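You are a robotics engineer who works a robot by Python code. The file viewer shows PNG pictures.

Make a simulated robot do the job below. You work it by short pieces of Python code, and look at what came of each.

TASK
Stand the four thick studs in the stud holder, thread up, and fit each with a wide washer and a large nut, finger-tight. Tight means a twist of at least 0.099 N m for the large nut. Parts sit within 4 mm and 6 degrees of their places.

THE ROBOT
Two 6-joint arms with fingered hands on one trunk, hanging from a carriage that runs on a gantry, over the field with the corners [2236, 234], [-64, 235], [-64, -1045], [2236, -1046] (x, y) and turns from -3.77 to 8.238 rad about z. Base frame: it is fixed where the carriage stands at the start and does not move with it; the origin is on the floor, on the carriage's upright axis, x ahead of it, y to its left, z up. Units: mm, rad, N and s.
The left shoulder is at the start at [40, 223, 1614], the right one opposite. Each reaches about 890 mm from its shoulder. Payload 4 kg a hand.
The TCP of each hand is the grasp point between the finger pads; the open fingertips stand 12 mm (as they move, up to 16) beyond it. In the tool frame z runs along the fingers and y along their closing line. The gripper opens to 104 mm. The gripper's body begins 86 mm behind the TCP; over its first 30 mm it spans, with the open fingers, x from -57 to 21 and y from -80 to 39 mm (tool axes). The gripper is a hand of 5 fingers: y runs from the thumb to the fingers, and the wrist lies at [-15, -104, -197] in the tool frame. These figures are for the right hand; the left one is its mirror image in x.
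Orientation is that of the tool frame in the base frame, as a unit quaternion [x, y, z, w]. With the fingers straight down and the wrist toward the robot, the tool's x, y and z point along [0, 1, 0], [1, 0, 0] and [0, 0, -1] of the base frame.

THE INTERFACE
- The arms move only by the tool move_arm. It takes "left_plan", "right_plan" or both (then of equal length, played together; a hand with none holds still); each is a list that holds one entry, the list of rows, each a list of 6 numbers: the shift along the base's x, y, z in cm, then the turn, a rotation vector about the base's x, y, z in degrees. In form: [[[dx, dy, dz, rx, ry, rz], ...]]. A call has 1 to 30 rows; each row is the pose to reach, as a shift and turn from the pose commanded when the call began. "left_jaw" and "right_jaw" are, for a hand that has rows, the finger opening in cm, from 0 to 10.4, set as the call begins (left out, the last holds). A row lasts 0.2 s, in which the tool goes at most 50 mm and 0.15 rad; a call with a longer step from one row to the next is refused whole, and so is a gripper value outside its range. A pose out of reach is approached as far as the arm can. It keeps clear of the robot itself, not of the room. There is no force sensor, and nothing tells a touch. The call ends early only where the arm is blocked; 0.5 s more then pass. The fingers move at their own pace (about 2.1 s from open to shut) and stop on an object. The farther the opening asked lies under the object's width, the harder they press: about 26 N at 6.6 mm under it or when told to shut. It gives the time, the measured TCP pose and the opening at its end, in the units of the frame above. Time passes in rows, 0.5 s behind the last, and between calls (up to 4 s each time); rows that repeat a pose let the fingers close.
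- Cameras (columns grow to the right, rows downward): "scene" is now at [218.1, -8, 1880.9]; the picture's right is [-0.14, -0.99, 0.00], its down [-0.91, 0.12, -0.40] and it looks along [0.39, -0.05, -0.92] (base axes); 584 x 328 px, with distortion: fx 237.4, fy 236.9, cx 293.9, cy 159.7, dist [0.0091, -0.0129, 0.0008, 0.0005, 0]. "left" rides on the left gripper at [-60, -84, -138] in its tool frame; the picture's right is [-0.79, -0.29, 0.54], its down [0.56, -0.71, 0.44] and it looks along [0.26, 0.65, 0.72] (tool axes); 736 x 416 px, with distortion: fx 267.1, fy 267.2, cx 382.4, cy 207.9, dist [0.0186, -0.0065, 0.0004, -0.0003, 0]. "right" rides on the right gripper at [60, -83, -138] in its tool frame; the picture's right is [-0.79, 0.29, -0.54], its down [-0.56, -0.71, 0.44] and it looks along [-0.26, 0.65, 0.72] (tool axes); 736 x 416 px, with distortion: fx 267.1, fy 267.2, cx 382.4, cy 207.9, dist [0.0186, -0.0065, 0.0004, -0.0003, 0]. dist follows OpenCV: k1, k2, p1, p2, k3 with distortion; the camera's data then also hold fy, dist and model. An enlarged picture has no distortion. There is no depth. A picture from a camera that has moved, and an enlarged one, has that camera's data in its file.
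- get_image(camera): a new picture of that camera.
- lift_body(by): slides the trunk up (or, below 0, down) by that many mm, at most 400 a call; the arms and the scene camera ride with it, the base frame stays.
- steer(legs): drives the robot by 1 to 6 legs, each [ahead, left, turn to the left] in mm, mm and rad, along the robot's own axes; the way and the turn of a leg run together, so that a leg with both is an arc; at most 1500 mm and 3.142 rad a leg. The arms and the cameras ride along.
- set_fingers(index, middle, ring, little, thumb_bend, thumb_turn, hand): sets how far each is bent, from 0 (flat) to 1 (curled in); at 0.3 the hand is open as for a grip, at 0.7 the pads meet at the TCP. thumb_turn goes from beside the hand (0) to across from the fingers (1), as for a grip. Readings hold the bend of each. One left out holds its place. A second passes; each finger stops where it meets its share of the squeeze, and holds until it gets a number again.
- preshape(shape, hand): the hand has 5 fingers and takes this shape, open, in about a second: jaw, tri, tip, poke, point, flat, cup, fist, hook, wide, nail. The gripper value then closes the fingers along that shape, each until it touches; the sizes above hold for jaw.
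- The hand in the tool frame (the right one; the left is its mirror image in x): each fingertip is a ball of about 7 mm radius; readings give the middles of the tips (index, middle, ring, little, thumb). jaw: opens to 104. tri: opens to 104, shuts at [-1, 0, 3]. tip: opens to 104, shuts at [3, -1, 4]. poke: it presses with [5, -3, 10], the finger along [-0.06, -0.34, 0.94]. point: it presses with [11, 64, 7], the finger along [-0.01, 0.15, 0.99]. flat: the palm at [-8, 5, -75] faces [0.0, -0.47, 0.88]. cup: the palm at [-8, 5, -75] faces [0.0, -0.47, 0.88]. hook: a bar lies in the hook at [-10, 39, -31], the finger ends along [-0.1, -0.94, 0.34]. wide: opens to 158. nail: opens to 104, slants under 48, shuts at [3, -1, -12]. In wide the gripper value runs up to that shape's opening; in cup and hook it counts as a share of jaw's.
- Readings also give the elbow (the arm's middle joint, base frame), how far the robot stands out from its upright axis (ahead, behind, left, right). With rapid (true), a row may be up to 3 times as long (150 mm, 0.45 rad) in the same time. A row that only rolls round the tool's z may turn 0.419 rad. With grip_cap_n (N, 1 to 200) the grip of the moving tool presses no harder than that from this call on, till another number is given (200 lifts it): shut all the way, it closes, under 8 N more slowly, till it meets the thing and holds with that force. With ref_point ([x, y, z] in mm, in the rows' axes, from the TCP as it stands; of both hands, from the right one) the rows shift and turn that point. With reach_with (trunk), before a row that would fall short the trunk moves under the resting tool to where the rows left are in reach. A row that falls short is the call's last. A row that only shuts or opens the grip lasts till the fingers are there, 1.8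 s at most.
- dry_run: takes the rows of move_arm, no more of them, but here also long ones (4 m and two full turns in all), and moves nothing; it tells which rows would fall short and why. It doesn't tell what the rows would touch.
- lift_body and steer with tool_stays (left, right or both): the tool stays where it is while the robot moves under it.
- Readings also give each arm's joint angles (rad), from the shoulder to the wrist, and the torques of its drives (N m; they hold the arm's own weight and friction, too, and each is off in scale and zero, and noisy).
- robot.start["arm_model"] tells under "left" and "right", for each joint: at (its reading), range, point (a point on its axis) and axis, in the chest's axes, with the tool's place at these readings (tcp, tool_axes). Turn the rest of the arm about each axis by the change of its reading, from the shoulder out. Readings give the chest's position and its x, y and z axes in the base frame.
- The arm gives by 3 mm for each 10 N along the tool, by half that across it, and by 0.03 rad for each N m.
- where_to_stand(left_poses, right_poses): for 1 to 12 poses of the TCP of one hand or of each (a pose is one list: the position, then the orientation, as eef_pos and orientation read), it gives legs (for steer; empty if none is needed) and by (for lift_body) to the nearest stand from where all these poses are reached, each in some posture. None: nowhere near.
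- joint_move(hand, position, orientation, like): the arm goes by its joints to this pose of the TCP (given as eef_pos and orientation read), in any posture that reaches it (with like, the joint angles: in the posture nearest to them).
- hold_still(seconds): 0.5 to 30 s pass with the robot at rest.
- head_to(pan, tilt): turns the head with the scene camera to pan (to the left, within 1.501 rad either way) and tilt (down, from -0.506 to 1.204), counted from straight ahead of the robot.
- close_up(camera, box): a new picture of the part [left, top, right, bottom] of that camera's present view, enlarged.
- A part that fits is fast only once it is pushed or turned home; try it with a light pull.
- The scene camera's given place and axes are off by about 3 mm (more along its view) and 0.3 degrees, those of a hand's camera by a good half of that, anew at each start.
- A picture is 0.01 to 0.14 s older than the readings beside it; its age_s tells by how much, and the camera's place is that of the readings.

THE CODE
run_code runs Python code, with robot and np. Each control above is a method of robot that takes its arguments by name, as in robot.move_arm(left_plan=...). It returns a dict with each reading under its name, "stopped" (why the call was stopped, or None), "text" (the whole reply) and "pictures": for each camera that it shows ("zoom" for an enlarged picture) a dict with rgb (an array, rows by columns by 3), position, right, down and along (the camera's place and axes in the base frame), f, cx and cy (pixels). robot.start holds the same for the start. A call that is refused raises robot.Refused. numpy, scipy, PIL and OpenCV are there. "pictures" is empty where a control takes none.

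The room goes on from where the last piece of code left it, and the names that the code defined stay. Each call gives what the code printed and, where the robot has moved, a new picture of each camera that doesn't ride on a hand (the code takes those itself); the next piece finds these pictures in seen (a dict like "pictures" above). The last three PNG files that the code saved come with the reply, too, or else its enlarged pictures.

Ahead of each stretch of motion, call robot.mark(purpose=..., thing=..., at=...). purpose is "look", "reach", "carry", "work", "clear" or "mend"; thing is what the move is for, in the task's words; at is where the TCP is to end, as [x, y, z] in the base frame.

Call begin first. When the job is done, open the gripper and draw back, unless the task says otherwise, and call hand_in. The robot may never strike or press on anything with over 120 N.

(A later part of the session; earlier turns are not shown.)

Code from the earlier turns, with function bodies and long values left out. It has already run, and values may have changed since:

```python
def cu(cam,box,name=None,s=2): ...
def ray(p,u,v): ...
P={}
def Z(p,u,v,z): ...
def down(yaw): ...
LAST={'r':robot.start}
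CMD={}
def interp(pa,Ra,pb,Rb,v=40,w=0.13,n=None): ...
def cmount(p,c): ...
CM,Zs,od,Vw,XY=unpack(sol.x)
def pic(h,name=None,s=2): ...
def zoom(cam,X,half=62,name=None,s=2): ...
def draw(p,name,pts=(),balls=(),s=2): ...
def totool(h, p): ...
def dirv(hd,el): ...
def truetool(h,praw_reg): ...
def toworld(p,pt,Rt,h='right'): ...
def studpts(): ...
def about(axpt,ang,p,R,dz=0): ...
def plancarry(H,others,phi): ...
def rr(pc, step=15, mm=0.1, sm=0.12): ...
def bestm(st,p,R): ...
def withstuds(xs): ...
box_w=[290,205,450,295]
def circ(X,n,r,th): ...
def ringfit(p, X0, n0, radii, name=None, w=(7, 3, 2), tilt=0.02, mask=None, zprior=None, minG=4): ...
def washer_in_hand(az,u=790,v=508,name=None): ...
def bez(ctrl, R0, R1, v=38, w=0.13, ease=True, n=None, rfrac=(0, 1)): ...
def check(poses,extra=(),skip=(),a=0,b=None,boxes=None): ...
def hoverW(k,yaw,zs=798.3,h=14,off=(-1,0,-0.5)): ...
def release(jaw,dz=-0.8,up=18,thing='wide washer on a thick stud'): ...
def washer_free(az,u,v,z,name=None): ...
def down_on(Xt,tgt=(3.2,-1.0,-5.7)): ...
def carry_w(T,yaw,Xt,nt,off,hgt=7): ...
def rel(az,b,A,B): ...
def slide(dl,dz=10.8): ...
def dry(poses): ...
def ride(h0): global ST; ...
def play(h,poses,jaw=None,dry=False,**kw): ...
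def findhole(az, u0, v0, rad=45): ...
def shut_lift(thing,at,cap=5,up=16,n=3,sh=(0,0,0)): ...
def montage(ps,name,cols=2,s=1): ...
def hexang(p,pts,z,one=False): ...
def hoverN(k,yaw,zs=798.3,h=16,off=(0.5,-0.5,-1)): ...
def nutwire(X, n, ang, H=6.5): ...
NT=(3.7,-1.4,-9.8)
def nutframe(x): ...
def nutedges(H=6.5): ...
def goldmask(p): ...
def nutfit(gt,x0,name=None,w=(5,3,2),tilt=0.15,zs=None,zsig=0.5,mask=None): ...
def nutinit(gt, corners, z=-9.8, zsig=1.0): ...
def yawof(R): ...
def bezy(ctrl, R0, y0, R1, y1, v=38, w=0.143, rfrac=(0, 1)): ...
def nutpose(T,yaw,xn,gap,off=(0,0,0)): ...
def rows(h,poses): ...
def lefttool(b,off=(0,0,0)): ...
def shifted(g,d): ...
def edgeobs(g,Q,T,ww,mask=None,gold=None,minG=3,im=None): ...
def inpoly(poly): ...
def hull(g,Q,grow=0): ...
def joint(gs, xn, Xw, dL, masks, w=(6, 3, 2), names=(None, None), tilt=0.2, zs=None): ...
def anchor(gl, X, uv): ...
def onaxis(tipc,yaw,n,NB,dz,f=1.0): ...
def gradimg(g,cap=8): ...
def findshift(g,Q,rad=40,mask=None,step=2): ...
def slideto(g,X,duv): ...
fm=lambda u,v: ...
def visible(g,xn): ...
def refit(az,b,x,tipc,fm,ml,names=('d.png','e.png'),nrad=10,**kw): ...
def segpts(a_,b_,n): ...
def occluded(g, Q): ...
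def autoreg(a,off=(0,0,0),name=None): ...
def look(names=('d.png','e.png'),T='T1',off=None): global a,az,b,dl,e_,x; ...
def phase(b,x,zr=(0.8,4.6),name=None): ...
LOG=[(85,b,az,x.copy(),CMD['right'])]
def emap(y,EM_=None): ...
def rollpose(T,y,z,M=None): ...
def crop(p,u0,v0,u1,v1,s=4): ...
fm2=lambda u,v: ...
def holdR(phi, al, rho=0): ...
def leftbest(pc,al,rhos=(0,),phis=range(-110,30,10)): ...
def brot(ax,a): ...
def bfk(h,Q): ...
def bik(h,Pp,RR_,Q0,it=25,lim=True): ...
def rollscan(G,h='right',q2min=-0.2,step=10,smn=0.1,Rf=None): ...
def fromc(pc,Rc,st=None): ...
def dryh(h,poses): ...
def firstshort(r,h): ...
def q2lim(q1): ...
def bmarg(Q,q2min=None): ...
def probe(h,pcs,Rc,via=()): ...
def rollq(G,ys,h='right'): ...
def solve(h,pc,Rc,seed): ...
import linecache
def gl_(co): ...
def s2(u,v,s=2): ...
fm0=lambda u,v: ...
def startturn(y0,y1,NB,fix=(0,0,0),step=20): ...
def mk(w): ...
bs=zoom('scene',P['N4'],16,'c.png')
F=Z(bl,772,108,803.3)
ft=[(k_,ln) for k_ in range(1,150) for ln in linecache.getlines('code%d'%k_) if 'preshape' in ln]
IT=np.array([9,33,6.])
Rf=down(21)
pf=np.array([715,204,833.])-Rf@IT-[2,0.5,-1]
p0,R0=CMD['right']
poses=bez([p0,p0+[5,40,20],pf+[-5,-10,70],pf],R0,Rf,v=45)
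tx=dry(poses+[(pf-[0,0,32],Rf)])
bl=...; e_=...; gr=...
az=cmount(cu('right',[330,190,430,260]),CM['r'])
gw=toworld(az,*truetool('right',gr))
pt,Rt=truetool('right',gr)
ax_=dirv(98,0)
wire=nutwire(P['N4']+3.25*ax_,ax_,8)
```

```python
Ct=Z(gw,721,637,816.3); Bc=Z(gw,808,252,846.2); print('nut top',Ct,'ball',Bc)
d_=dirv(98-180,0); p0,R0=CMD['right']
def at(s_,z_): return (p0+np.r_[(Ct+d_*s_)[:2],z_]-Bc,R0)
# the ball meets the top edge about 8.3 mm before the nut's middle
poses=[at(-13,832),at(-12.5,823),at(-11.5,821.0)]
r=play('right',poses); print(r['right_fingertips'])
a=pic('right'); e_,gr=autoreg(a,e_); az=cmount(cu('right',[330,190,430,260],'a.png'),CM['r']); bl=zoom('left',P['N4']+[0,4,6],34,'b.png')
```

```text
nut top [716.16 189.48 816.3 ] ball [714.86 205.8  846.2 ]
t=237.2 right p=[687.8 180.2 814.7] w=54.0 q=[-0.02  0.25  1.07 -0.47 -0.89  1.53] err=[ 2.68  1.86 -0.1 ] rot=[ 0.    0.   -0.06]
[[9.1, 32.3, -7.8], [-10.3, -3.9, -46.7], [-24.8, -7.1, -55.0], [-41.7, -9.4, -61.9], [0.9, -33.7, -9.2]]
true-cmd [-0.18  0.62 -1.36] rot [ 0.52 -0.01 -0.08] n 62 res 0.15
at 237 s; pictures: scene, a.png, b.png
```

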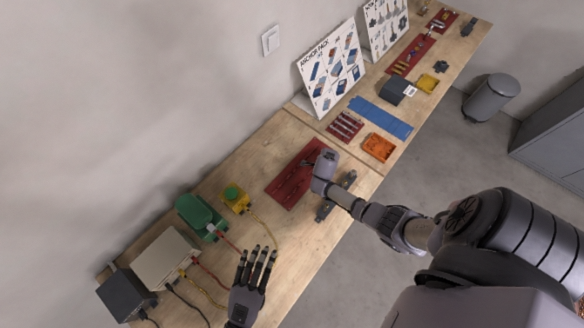

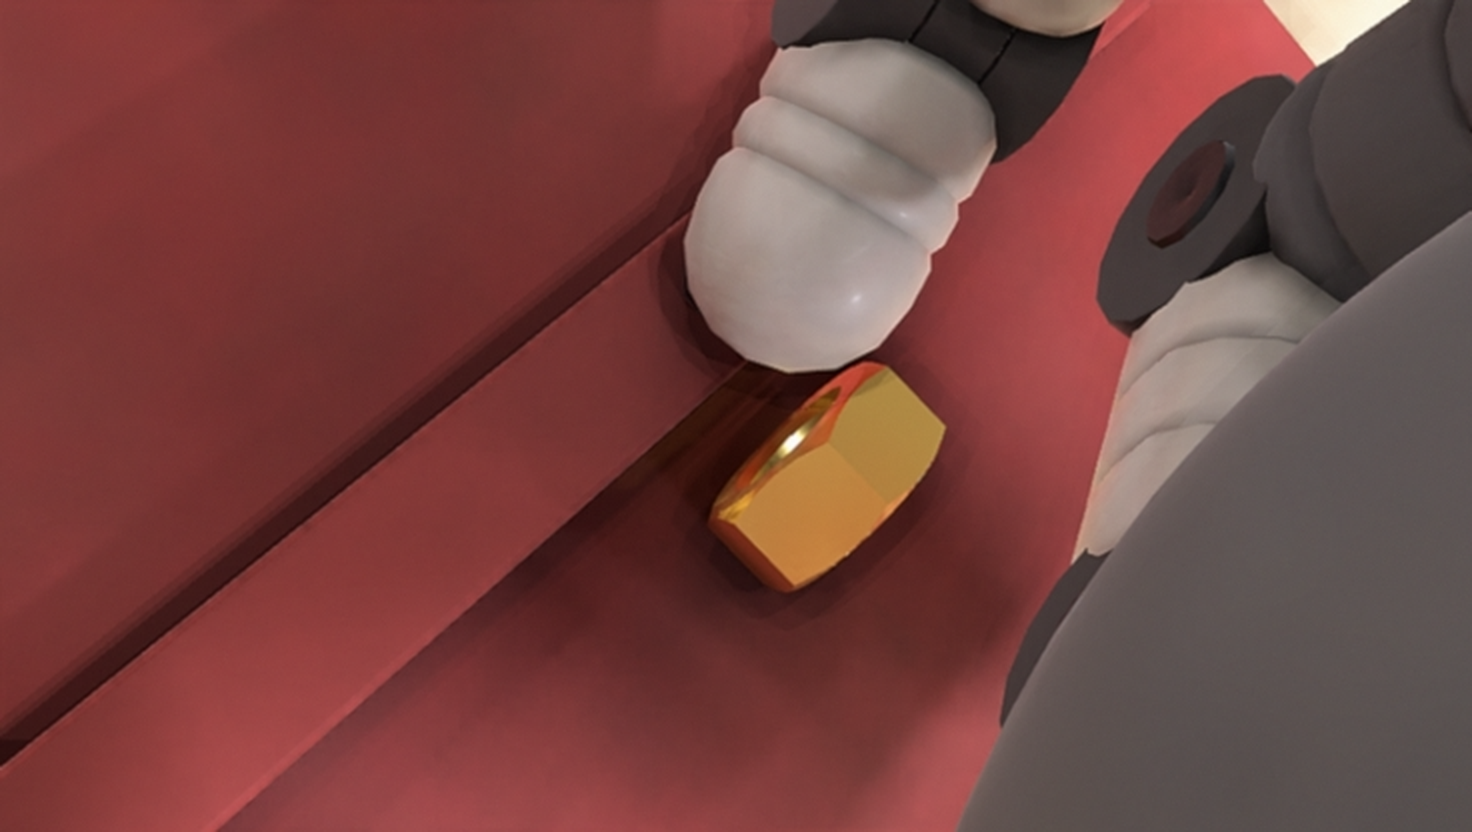

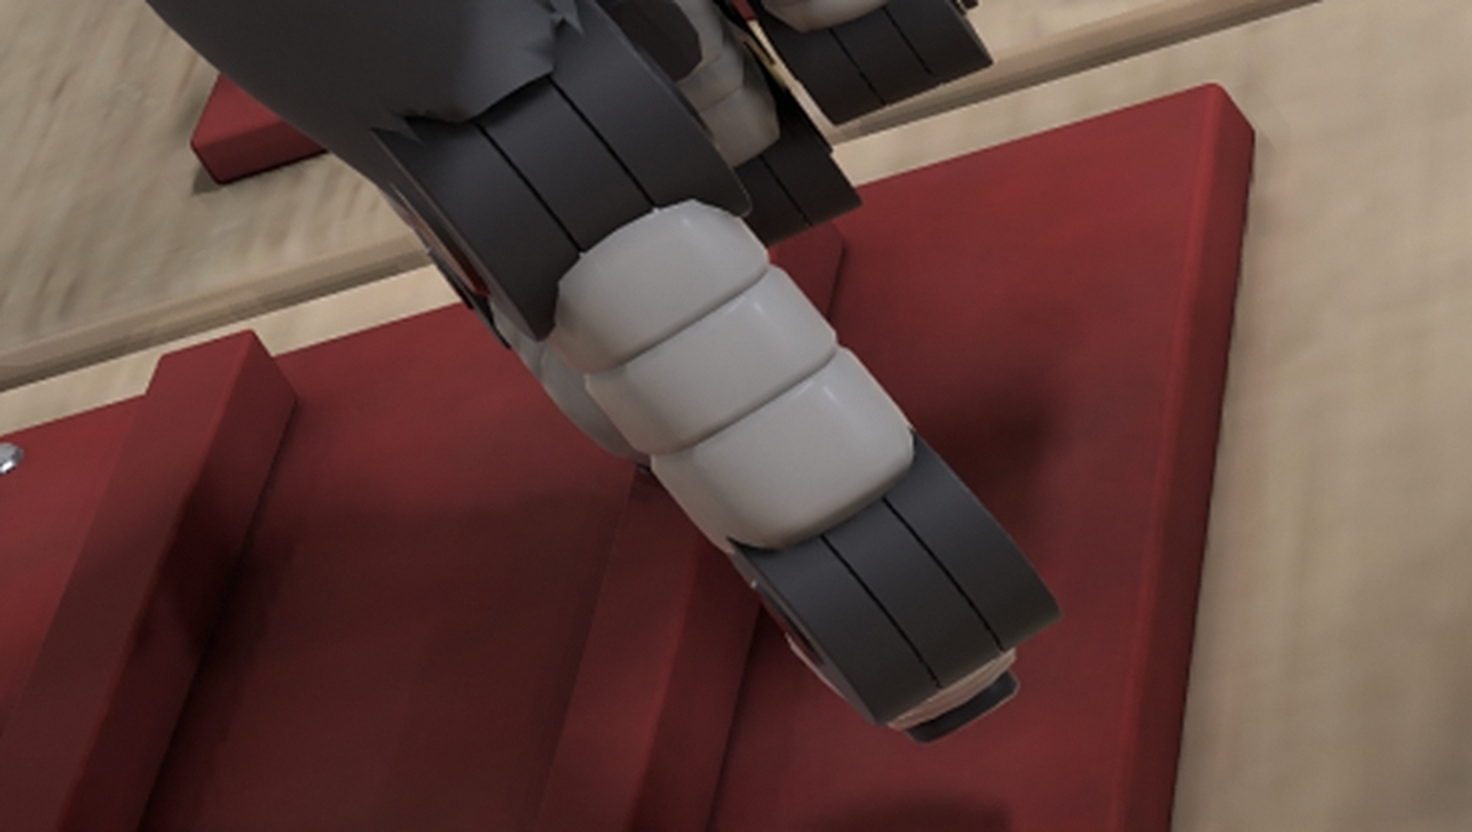

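```python
o_,dd_=ray(bl,*s2(640,470))
for x_ in(714,717,720): print('nail corner',o_+dd_*(x_-o_[0])/dd_[0])
gt=totool('right',az); ztop=CMD['right'][0][2]-1.0-816.3
Ct_=Z(gt,885,432,ztop); Bt_=Z(gt,808,252,-7.8); print('nut top - ball',R0@(Ct_-Bt_), d_@(R0@(Ct_-Bt_)))
gap=float(d_@(R0@(Ct_-Bt_)))-8.2; p0,R0=CMD['right']; print('gap',gap)
robot.mark(purpose='work',thing='large nut, tipped flat',at=(p0+d_*(gap+12)+[0,0,2]).round().tolist())
poses=[(p0+d_*(gap+s_)+[0,0,z_],R0) for s_,z_ in((0,-0.3),(3.5,0.9),(7,1.4),(11,1.5),(13,2.5))]
r=play('right',poses); az=cmount(cu('right',[330,190,430,290],'a.png'),CM['r']); bl=zoom('left',P['N4']+[0,-8,0],34,'b.png')
```

```text
nail corner [714.   205.32 814.76]
nail corner [717.   206.61 813.54]
nail corner [720.   207.89 812.31]
nut top - ball [  0.75 -11.11  -5.3 ] 11.107983492382456
gap 2.9079834923824563
t=238.6 right p=[688.5 164.6 816.2] w=54.0 q=[-0.07  0.26  1.13 -0.46 -0.9   1.53] err=[ 1.17  2.01 -1.1 ] rot=[-0.09  0.06 -0.06]
at 239 s; pictures: scene, a.png, b.png
```

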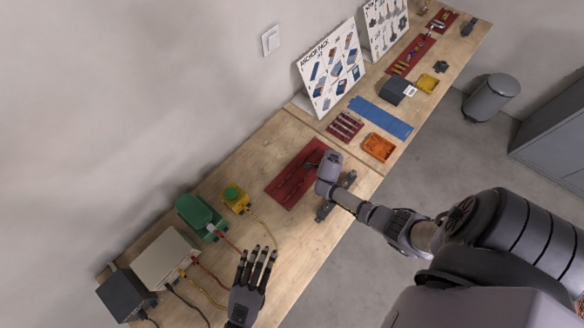

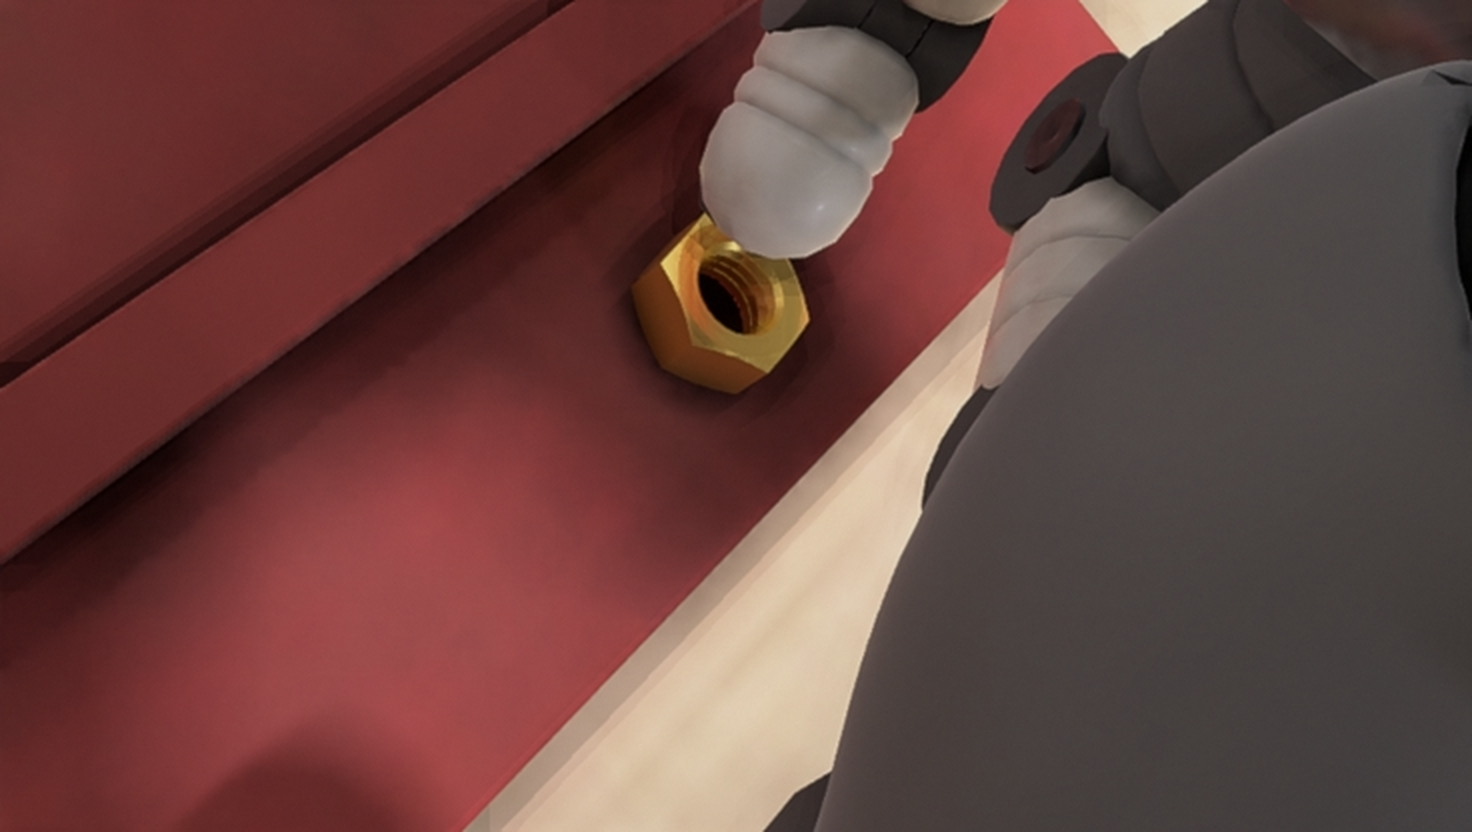

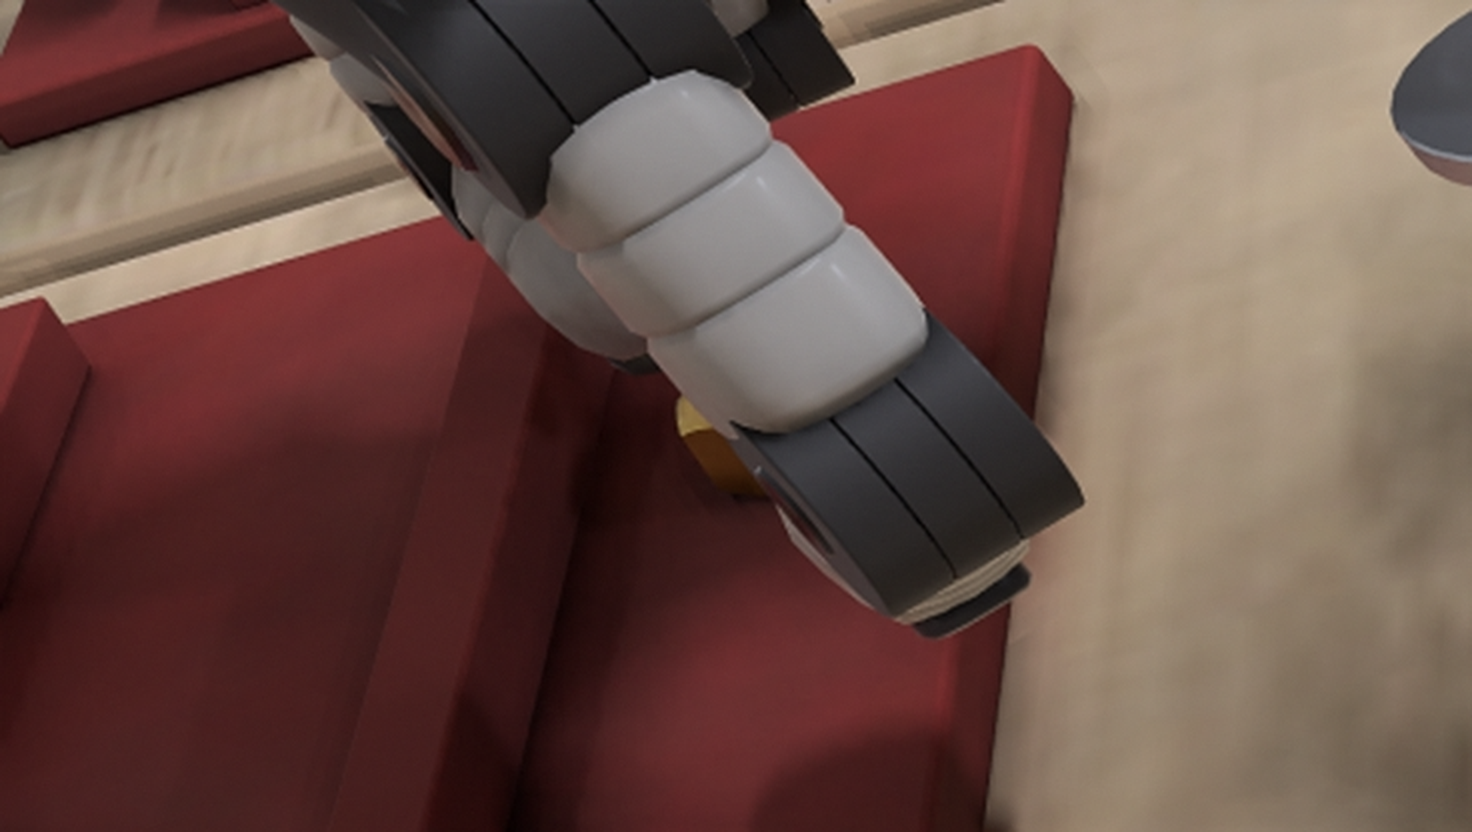

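```python
gt=totool('right',az); p0,R0=CMD['right']; e_=np.array([0.8,1.2,-1.2]); zt=p0[2]+e_[2]-809.8
mk_=lambda u,v:np.hypot(u-786,v-178)<90
X0=Z(gt,737,290,zt); xh=nutfit(gt,np.r_[X0,0,0,np.radians(-15)],'e.png',zs=zt,mask=mk_,tilt=0.02,w=(6,4,3,2))
X,u,v,n=nutframe(xh); Nw=p0+e_+R0@X; cw=R0@u; ch=np.degrees(np.arctan2(cw[1],cw[0])); print('world',Nw,'corner heading',ch,'flat normals',(ch+30)%60)
for uv in[(500,190),(200,395),(700,560),(500,790)]: print(p0+e_+R0@Z(gt,*uv,p0[2]+e_[2]-(811 if uv[1]<400 else 803.3)))
```

```text
nut [ 4.64 31.71  4.58] tilt deg [ 0.8  -0.53] corner -15.2 n 215 res 0.2
world [716.07 179.48 811.52] corner heading 126.17145627814581 flat normals 36.1714562781458
[703.06 198.48 811.  ]
[670.38 199.56 811.  ]
[700.76 164.36 803.3 ]
[673.17 163.14 803.3 ]
at 239 s; pictures: e.png
```

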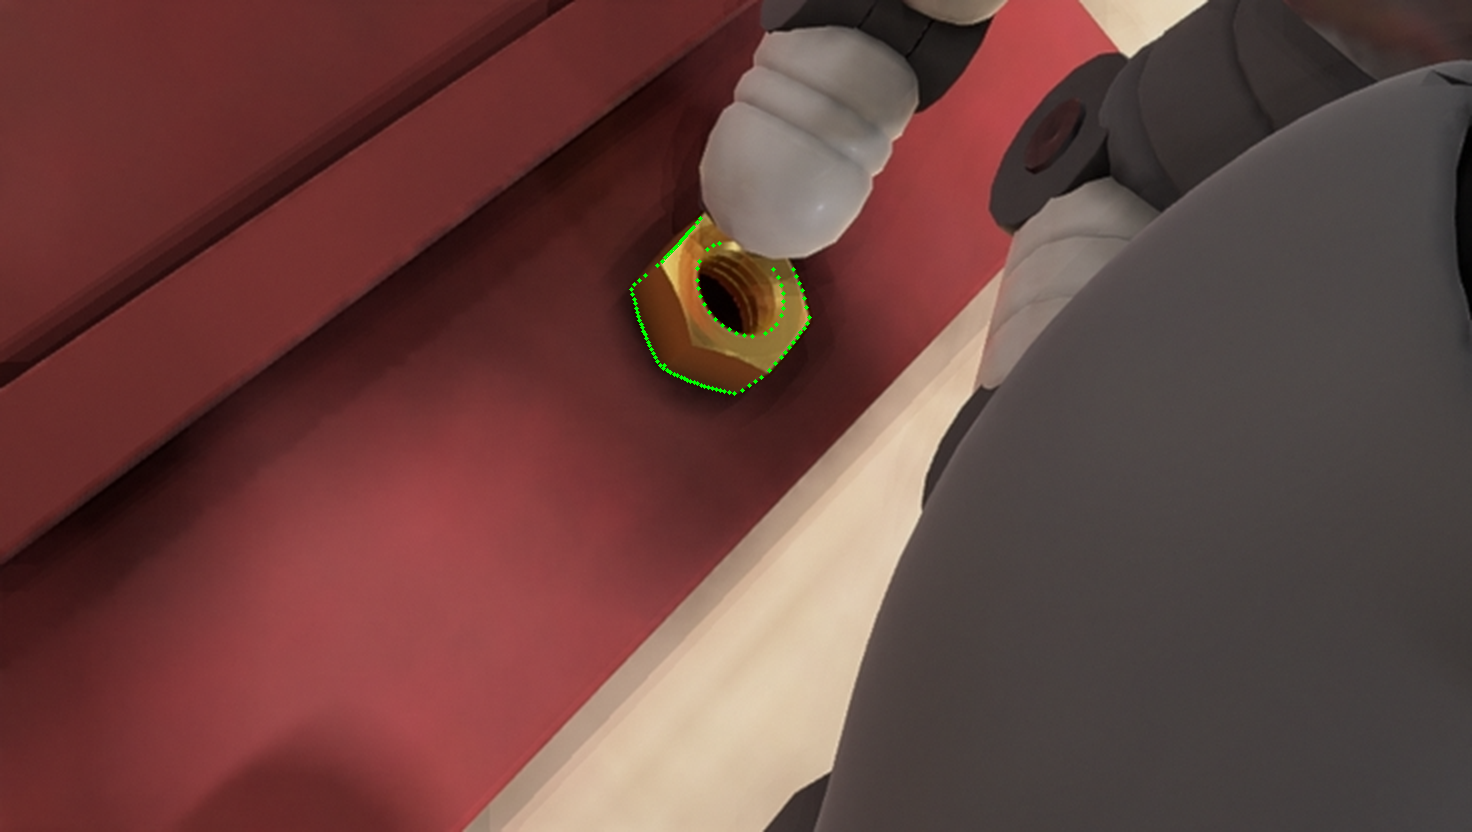

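```python
P['N4']=np.array([716.9,179.4,809.8]); Rf=down(19)
pf=P['N4']-Rf@np.array([3.7,-1.0,2.5])-e_; p0,R0=CMD['right']
robot.mark(purpose='reach',thing='large nut',at=(pf-[0,0,12]).round().tolist())
poses=bez([p0,p0*0.5+pf*0.5+[0,0,4],pf],R0,Rf,n=4)
r=play('right',poses,jaw=20); print(r['right_fingertips'])
a=pic('right'); e2_,gr=autoreg(a,e_); az=cmount(cu('right',box_w),CM['r']); gt=totool('right',az)
zt=CMD['right'][0][2]+e_[2]-809.8; xs=np.r_[3.7,-1,zt,0,0,np.radians(-17)]; xs[:3]=slideto(gt,xs[:3],findshift(gt,visible(gt,xs),60,fm0,1))
xh=nutfit(gt,xs,'a.png',zs=zt,tilt=0.02,w=(5,3,2),mask=fm0)
```

```text
t=239.8 right p=[718.8 177.4 812.1] w=26.4 q=[ 0.    0.3   1.01 -0.42 -0.86  1.54] err=[ 0.55  2.37 -1.4 ] rot=[0.   0.   0.22]
[[7.8, 16.1, -12.5], [-9.6, -3.1, -48.0], [-25.8, -6.9, -55.7], [-41.7, -9.4, -61.9], [1.0, -23.3, -12.9]]
true-cmd [ 1.44  0.76 -1.88] rot [-0.25  0.2   0.2 ] n 58 res 0.19
nut [ 4.09 -1.85  0.98] tilt deg [ 0.59 -0.57] corner -17.3 n 226 res 0.19
at 240 s; pictures: scene, a.png
```

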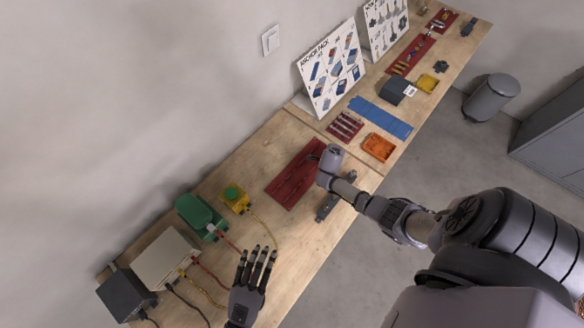

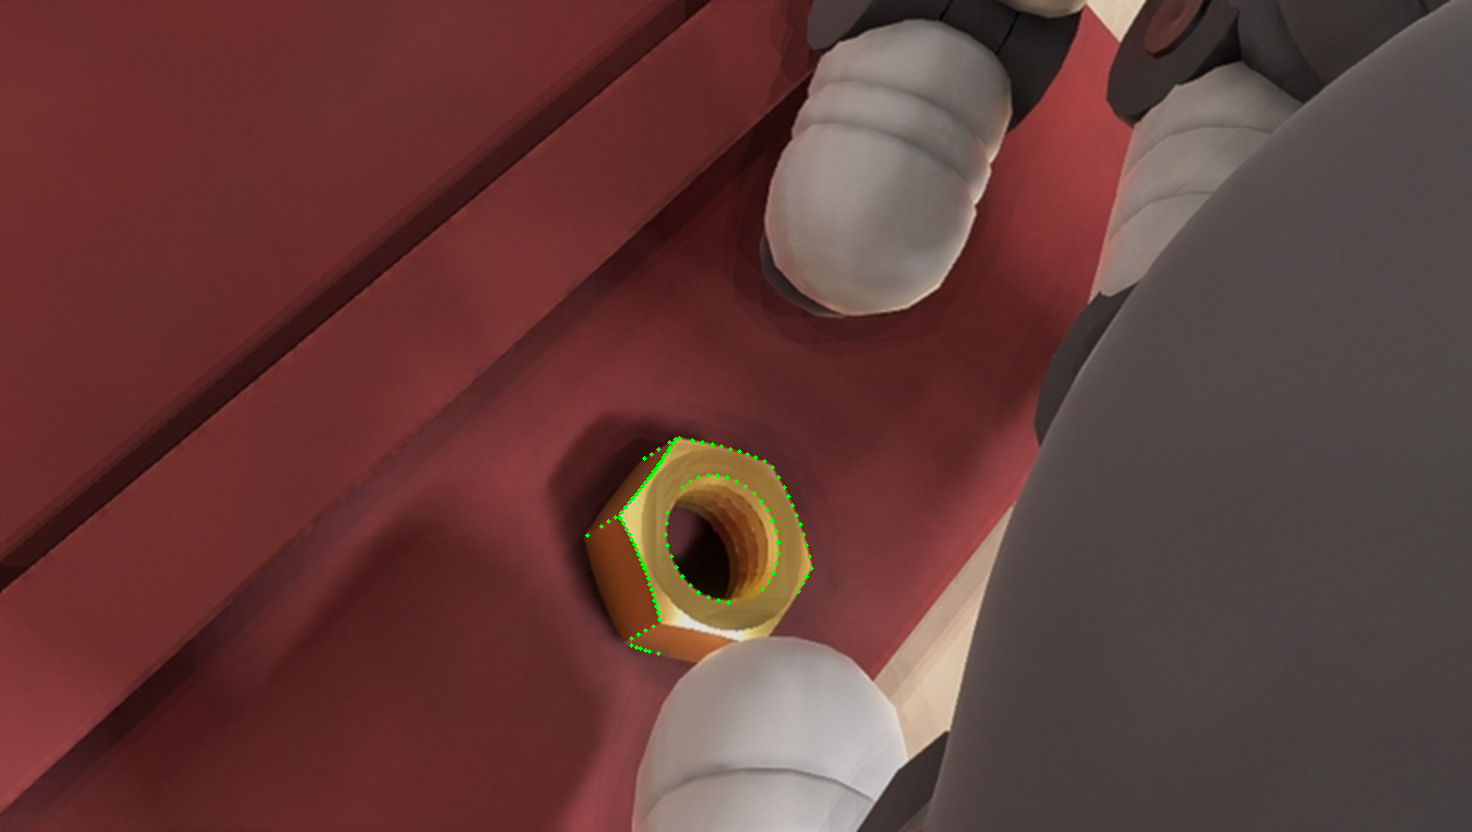

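```python
Xh=gt['position']+(xh[:3]-gt['position'])*(1.6-gt['position'][2])/(xh[2]-gt['position'][2])
r=down_on(Xh,np.array(NT)+[0,0.2,-0.5]); print(r['right_fingertips'])
az=cmount(cu('right',box_w),CM['r']); gt=totool('right',az)
xs=np.r_[NT,0,0,xh[5]]; xs[:3]=slideto(gt,xs[:3],findshift(gt,visible(gt,xs),50,fm0,1))
xd=nutfit(gt,xs,'a.png',zs=-9.8,tilt=0.02,w=(5,3,2),mask=fm0)
```

```text
shift [ -0.31   0.04 -11.9 ]
t=240.8 right p=[721.3 177.1 803.3] w=20.2 q=[ 0.02  0.29  0.94 -0.46 -0.82  1.58] err=[3.36 2.03 1.7 ] rot=[ 0.4  -0.43  0.12]
[[6.8, 13.9, -13.1], [-10.0, -3.7, -47.2], [-25.8, -7.0, -55.4], [-42.3, -9.9, -60.7], [1.1, -17.4, -13.3]]
nut [ 4.28 -3.61 -7.84] tilt deg [0.63 0.19] corner -17.2 n 197 res 0.19
at 241 s; pictures: scene, a.png
```

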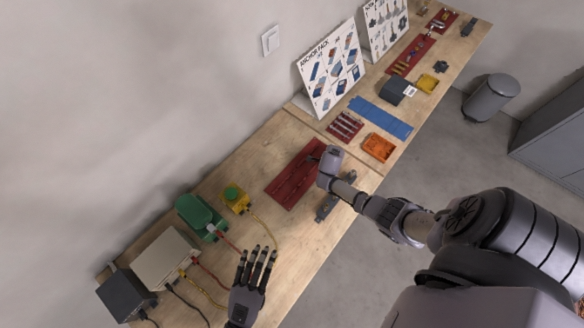

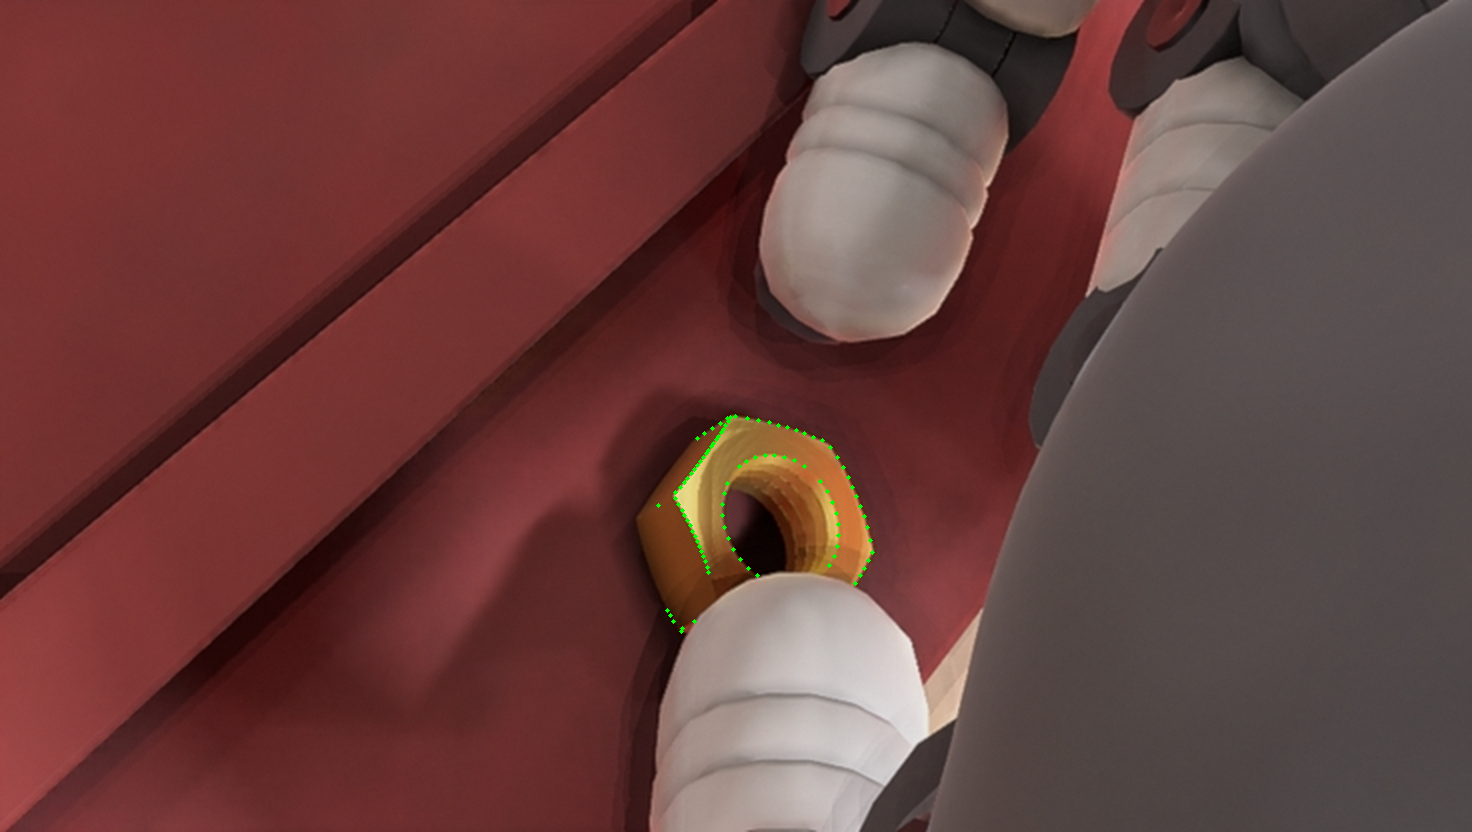

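```python
for l_ in [l_ for l_ in LOG if isinstance(l_,dict)][-5:]: print(l_['t'],l_['right_eef_pos'],l_['right_joint torques'],l_['right_bend'])
a=pic('right'); e2_,gr=autoreg(a,e_,'d.png'); bl=zoom('left',P['N4']+[0,4,3],28,'b.png'); bs=zoom('scene',P['N4'],22,'c.png')
```

```text
236.2 [686.8, 186.7, 839.1] [5.0, 3.87, 0.29, 6.26, -1.38, 0.14, 0.12] [0.55, 0.93, 0.95, 0.96, 0.38, 1.0]
237.2 [687.8, 180.2, 814.7] [4.84, 4.25, 0.52, 6.14, -1.11, -0.08, 0.05] [0.55, 0.93, 0.95, 0.96, 0.38, 1.0]
238.6 [688.5, 164.6, 816.2] [4.48, 4.13, 0.27, 5.9, -1.33, 0.11, 0.05] [0.55, 0.93, 0.95, 0.96, 0.38, 1.0]
239.8 [718.8, 177.4, 812.1] [5.16, 4.9, -0.02, 6.02, -1.27, 0.02, 0.09] [0.72, 0.93, 0.95, 0.96, 0.5, 1.0]
240.8 [721.3, 177.1, 803.3] [4.06, 3.05, 0.07, 4.27, -0.32, 0.36, -0.02] [0.73, 0.93, 0.95, 0.96, 0.5, 1.0]
true-cmd [3.35 1.14 1.48] rot [ 0.06 -0.14  0.15] n 55 res 0.19
at 241 s; pictures: d.png, b.png, c.png
```

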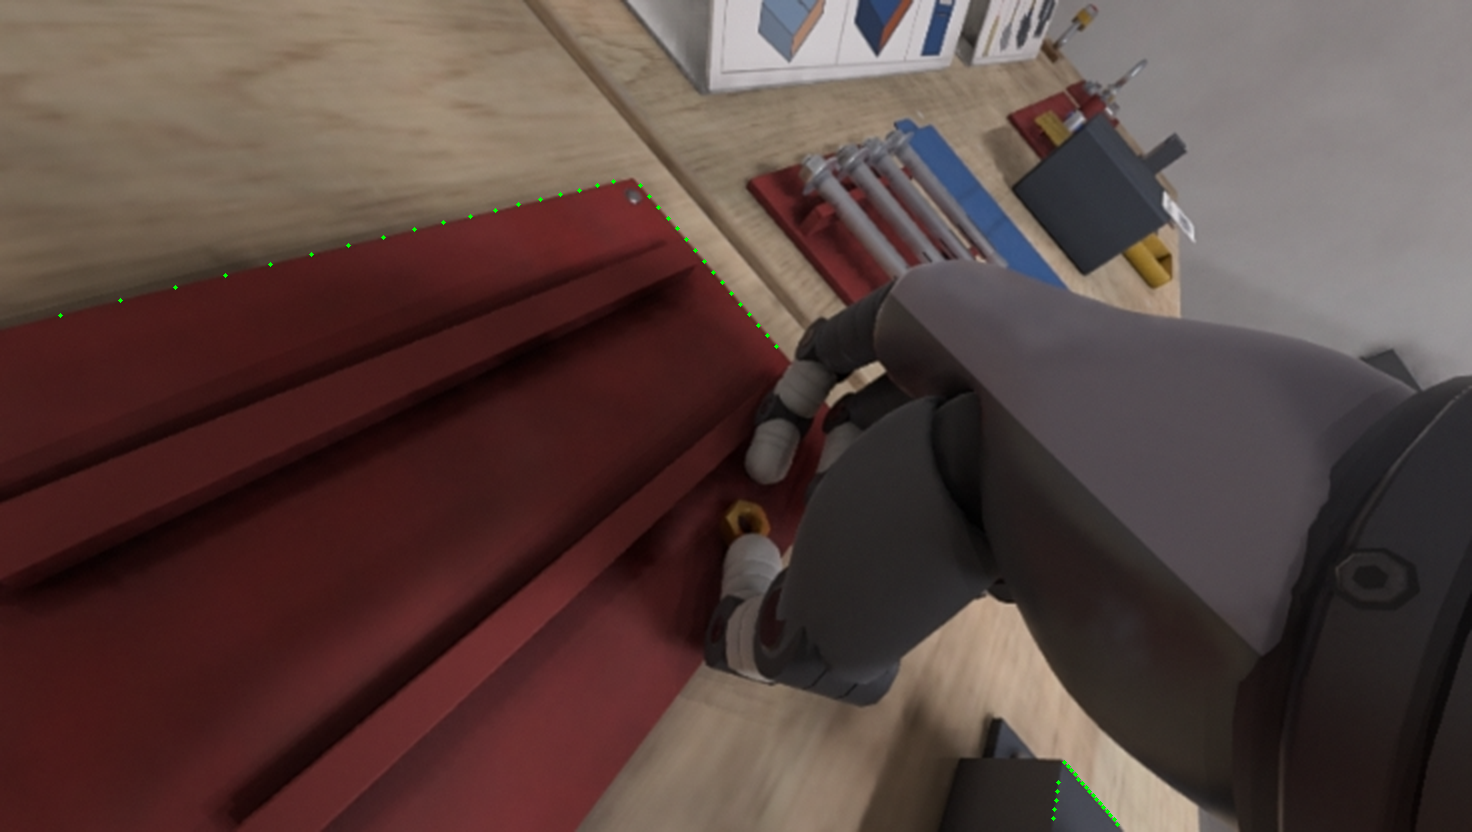

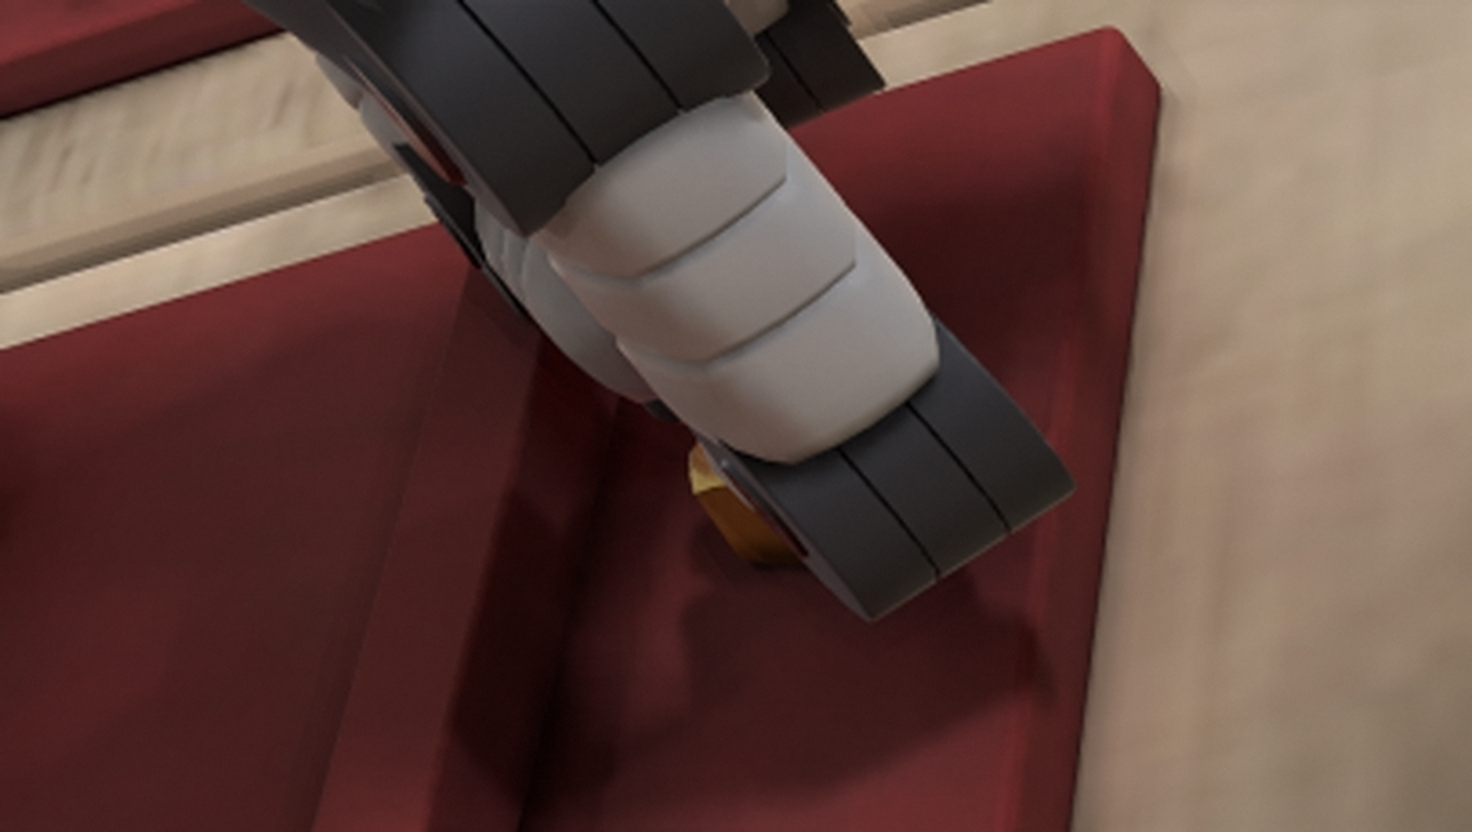

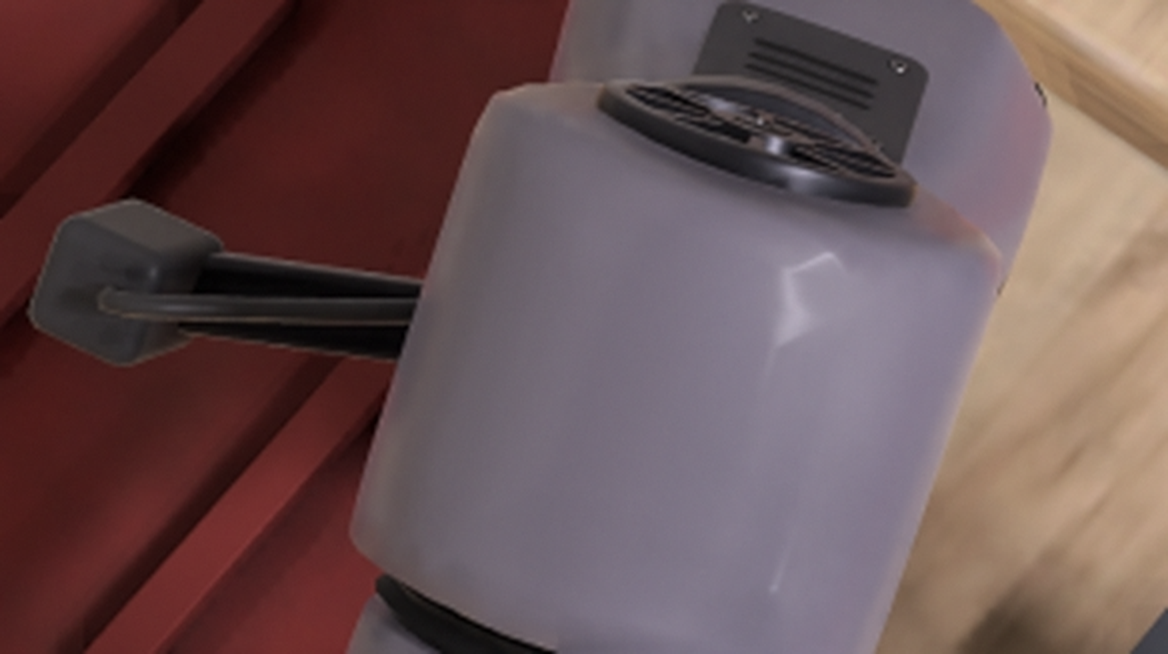

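```python
p0,R0=CMD['right']; Nc=p0+R0@np.array([3.7,-1.2,-10.3]); Rn=down(10); pn=Nc-Rn@np.array([3.7,-1.2,-10.3])+[-0.3,-0.3,0]
r=play('right',interp(p0,R0,pn,Rn,n=2),jaw=16.5); print(r['right_fingertips'],r['right_joint torques'])
a=pic('right'); e2_,gr=autoreg(a,e_); az=cmount(cu('right',box_w),CM['r']); gt=totool('right',az)
xs=np.r_[NT,0,0,np.radians(-26)]; xs[:3]=slideto(gt,xs[:3],findshift(gt,visible(gt,xs),50,fm0,1))
xd=nutfit(gt,xs,'a.png',zs=-9.8,tilt=0.02,w=(5,3,2),mask=fm0)
```

```text
t=241.8 right p=[719.7 175.9 801.4] w=15.6 q=[ 0.07  0.27  0.89 -0.47 -0.9   1.7 ] err=[ 2.58  1.46 -0.2 ] rot=[ 0.18 -0.15  0.23]
[[6.1, 13.9, -11.8], [-10.0, -3.7, -47.2], [-25.8, -7.0, -55.4], [-42.6, -9.6, -61.9], [0.8, -14.5, -13.3]] [5.23, 4.34, 0.36, 5.21, -0.81, 0.14, -0.01]
true-cmd [ 1.27  0.95 -1.66] rot [ 0.05  0.06 -0.09] n 52 res 0.08
nut [  5.05   0.61 -10.9 ] tilt deg [ 0.59 -0.32] corner -25.1 n 218 res 0.18
at 242 s; pictures: scene, a.png
```

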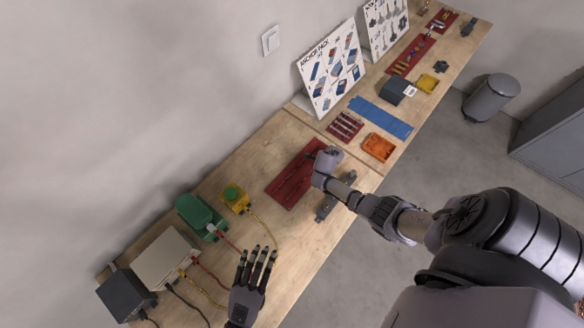

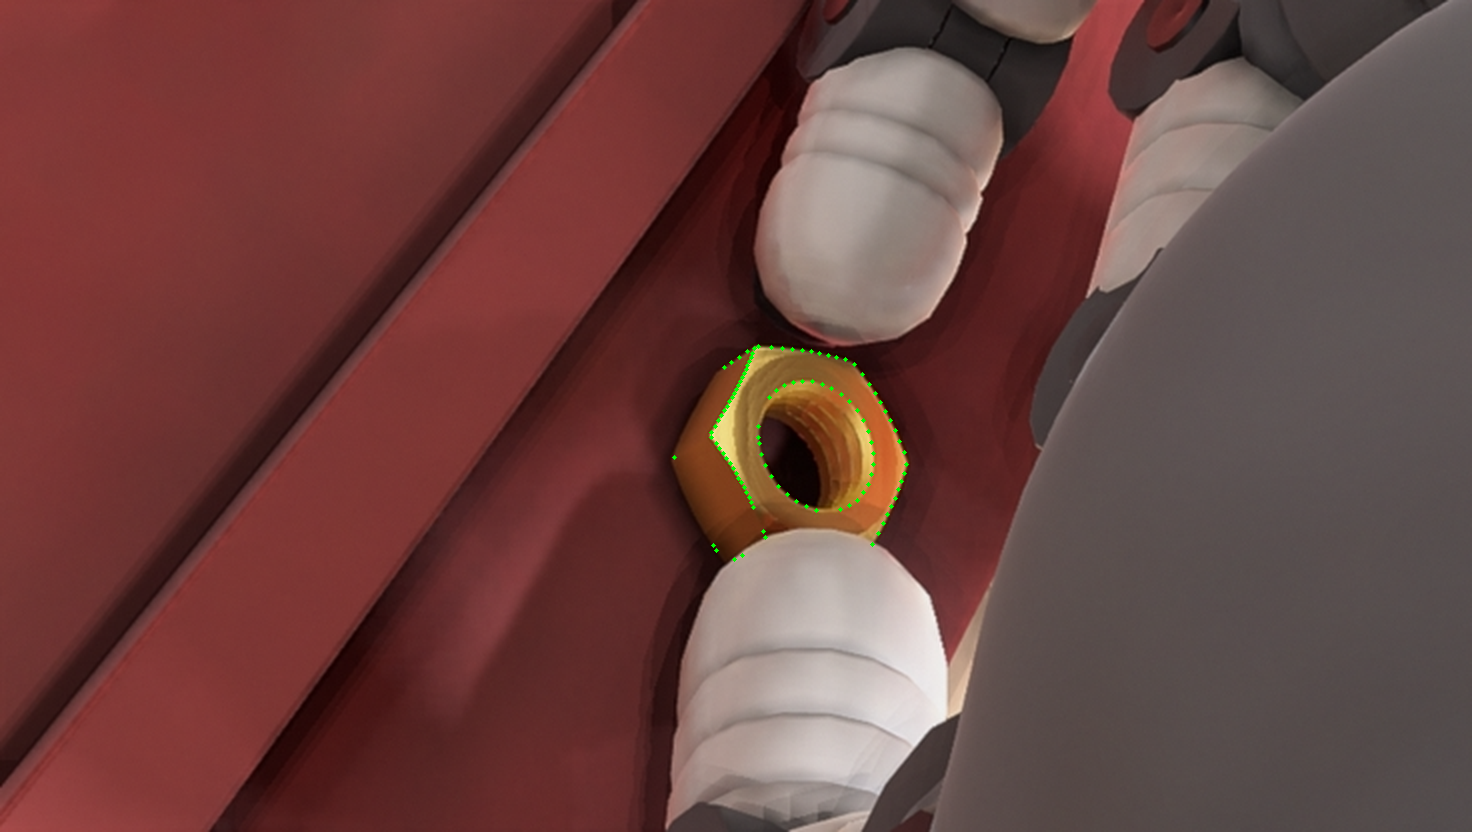

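```python
r=shut_lift('large nut to a thick stud',[703,53,900],sh=(0.9,1.2,0),n=3)
az=cmount(cu('right',box_w),CM['r']); gt=totool('right',az)
xs=np.r_[3.9,0,-10.2,0,0,np.radians(-20)]; xs[:3]=slideto(gt,xs[:3],findshift(gt,visible(gt,xs),24,fm,1))
xn=nutfit(gt,xs,'a.png',zs=-10.0,w=(6,4,3,2),mask=fm)
```

```text
t=242.9 right p=[720.7 175.8 800.7] w=10.0 q=[ 0.07  0.27  0.88 -0.47 -0.9   1.7 ] err=[ 2.55  0.26 -0.9 ] rot=[ 0.26 -0.22  0.3 ]
t=243.8 right p=[719.1 177.  816.1] w=8.1 q=[ 0.04  0.28  0.98 -0.44 -0.96  1.66] err=[ 0.95  1.46 -1.5 ] rot=[ 0.18 -0.15  0.3 ]
[6.4, 11.0, -9.3] [0.2, -11.7, -12.5]
nut [ 4.47  0.7  -9.92] tilt deg [-0.82 -0.99] corner -22.7 n 127 res 0.07
at 244 s; pictures: scene, a.png
```

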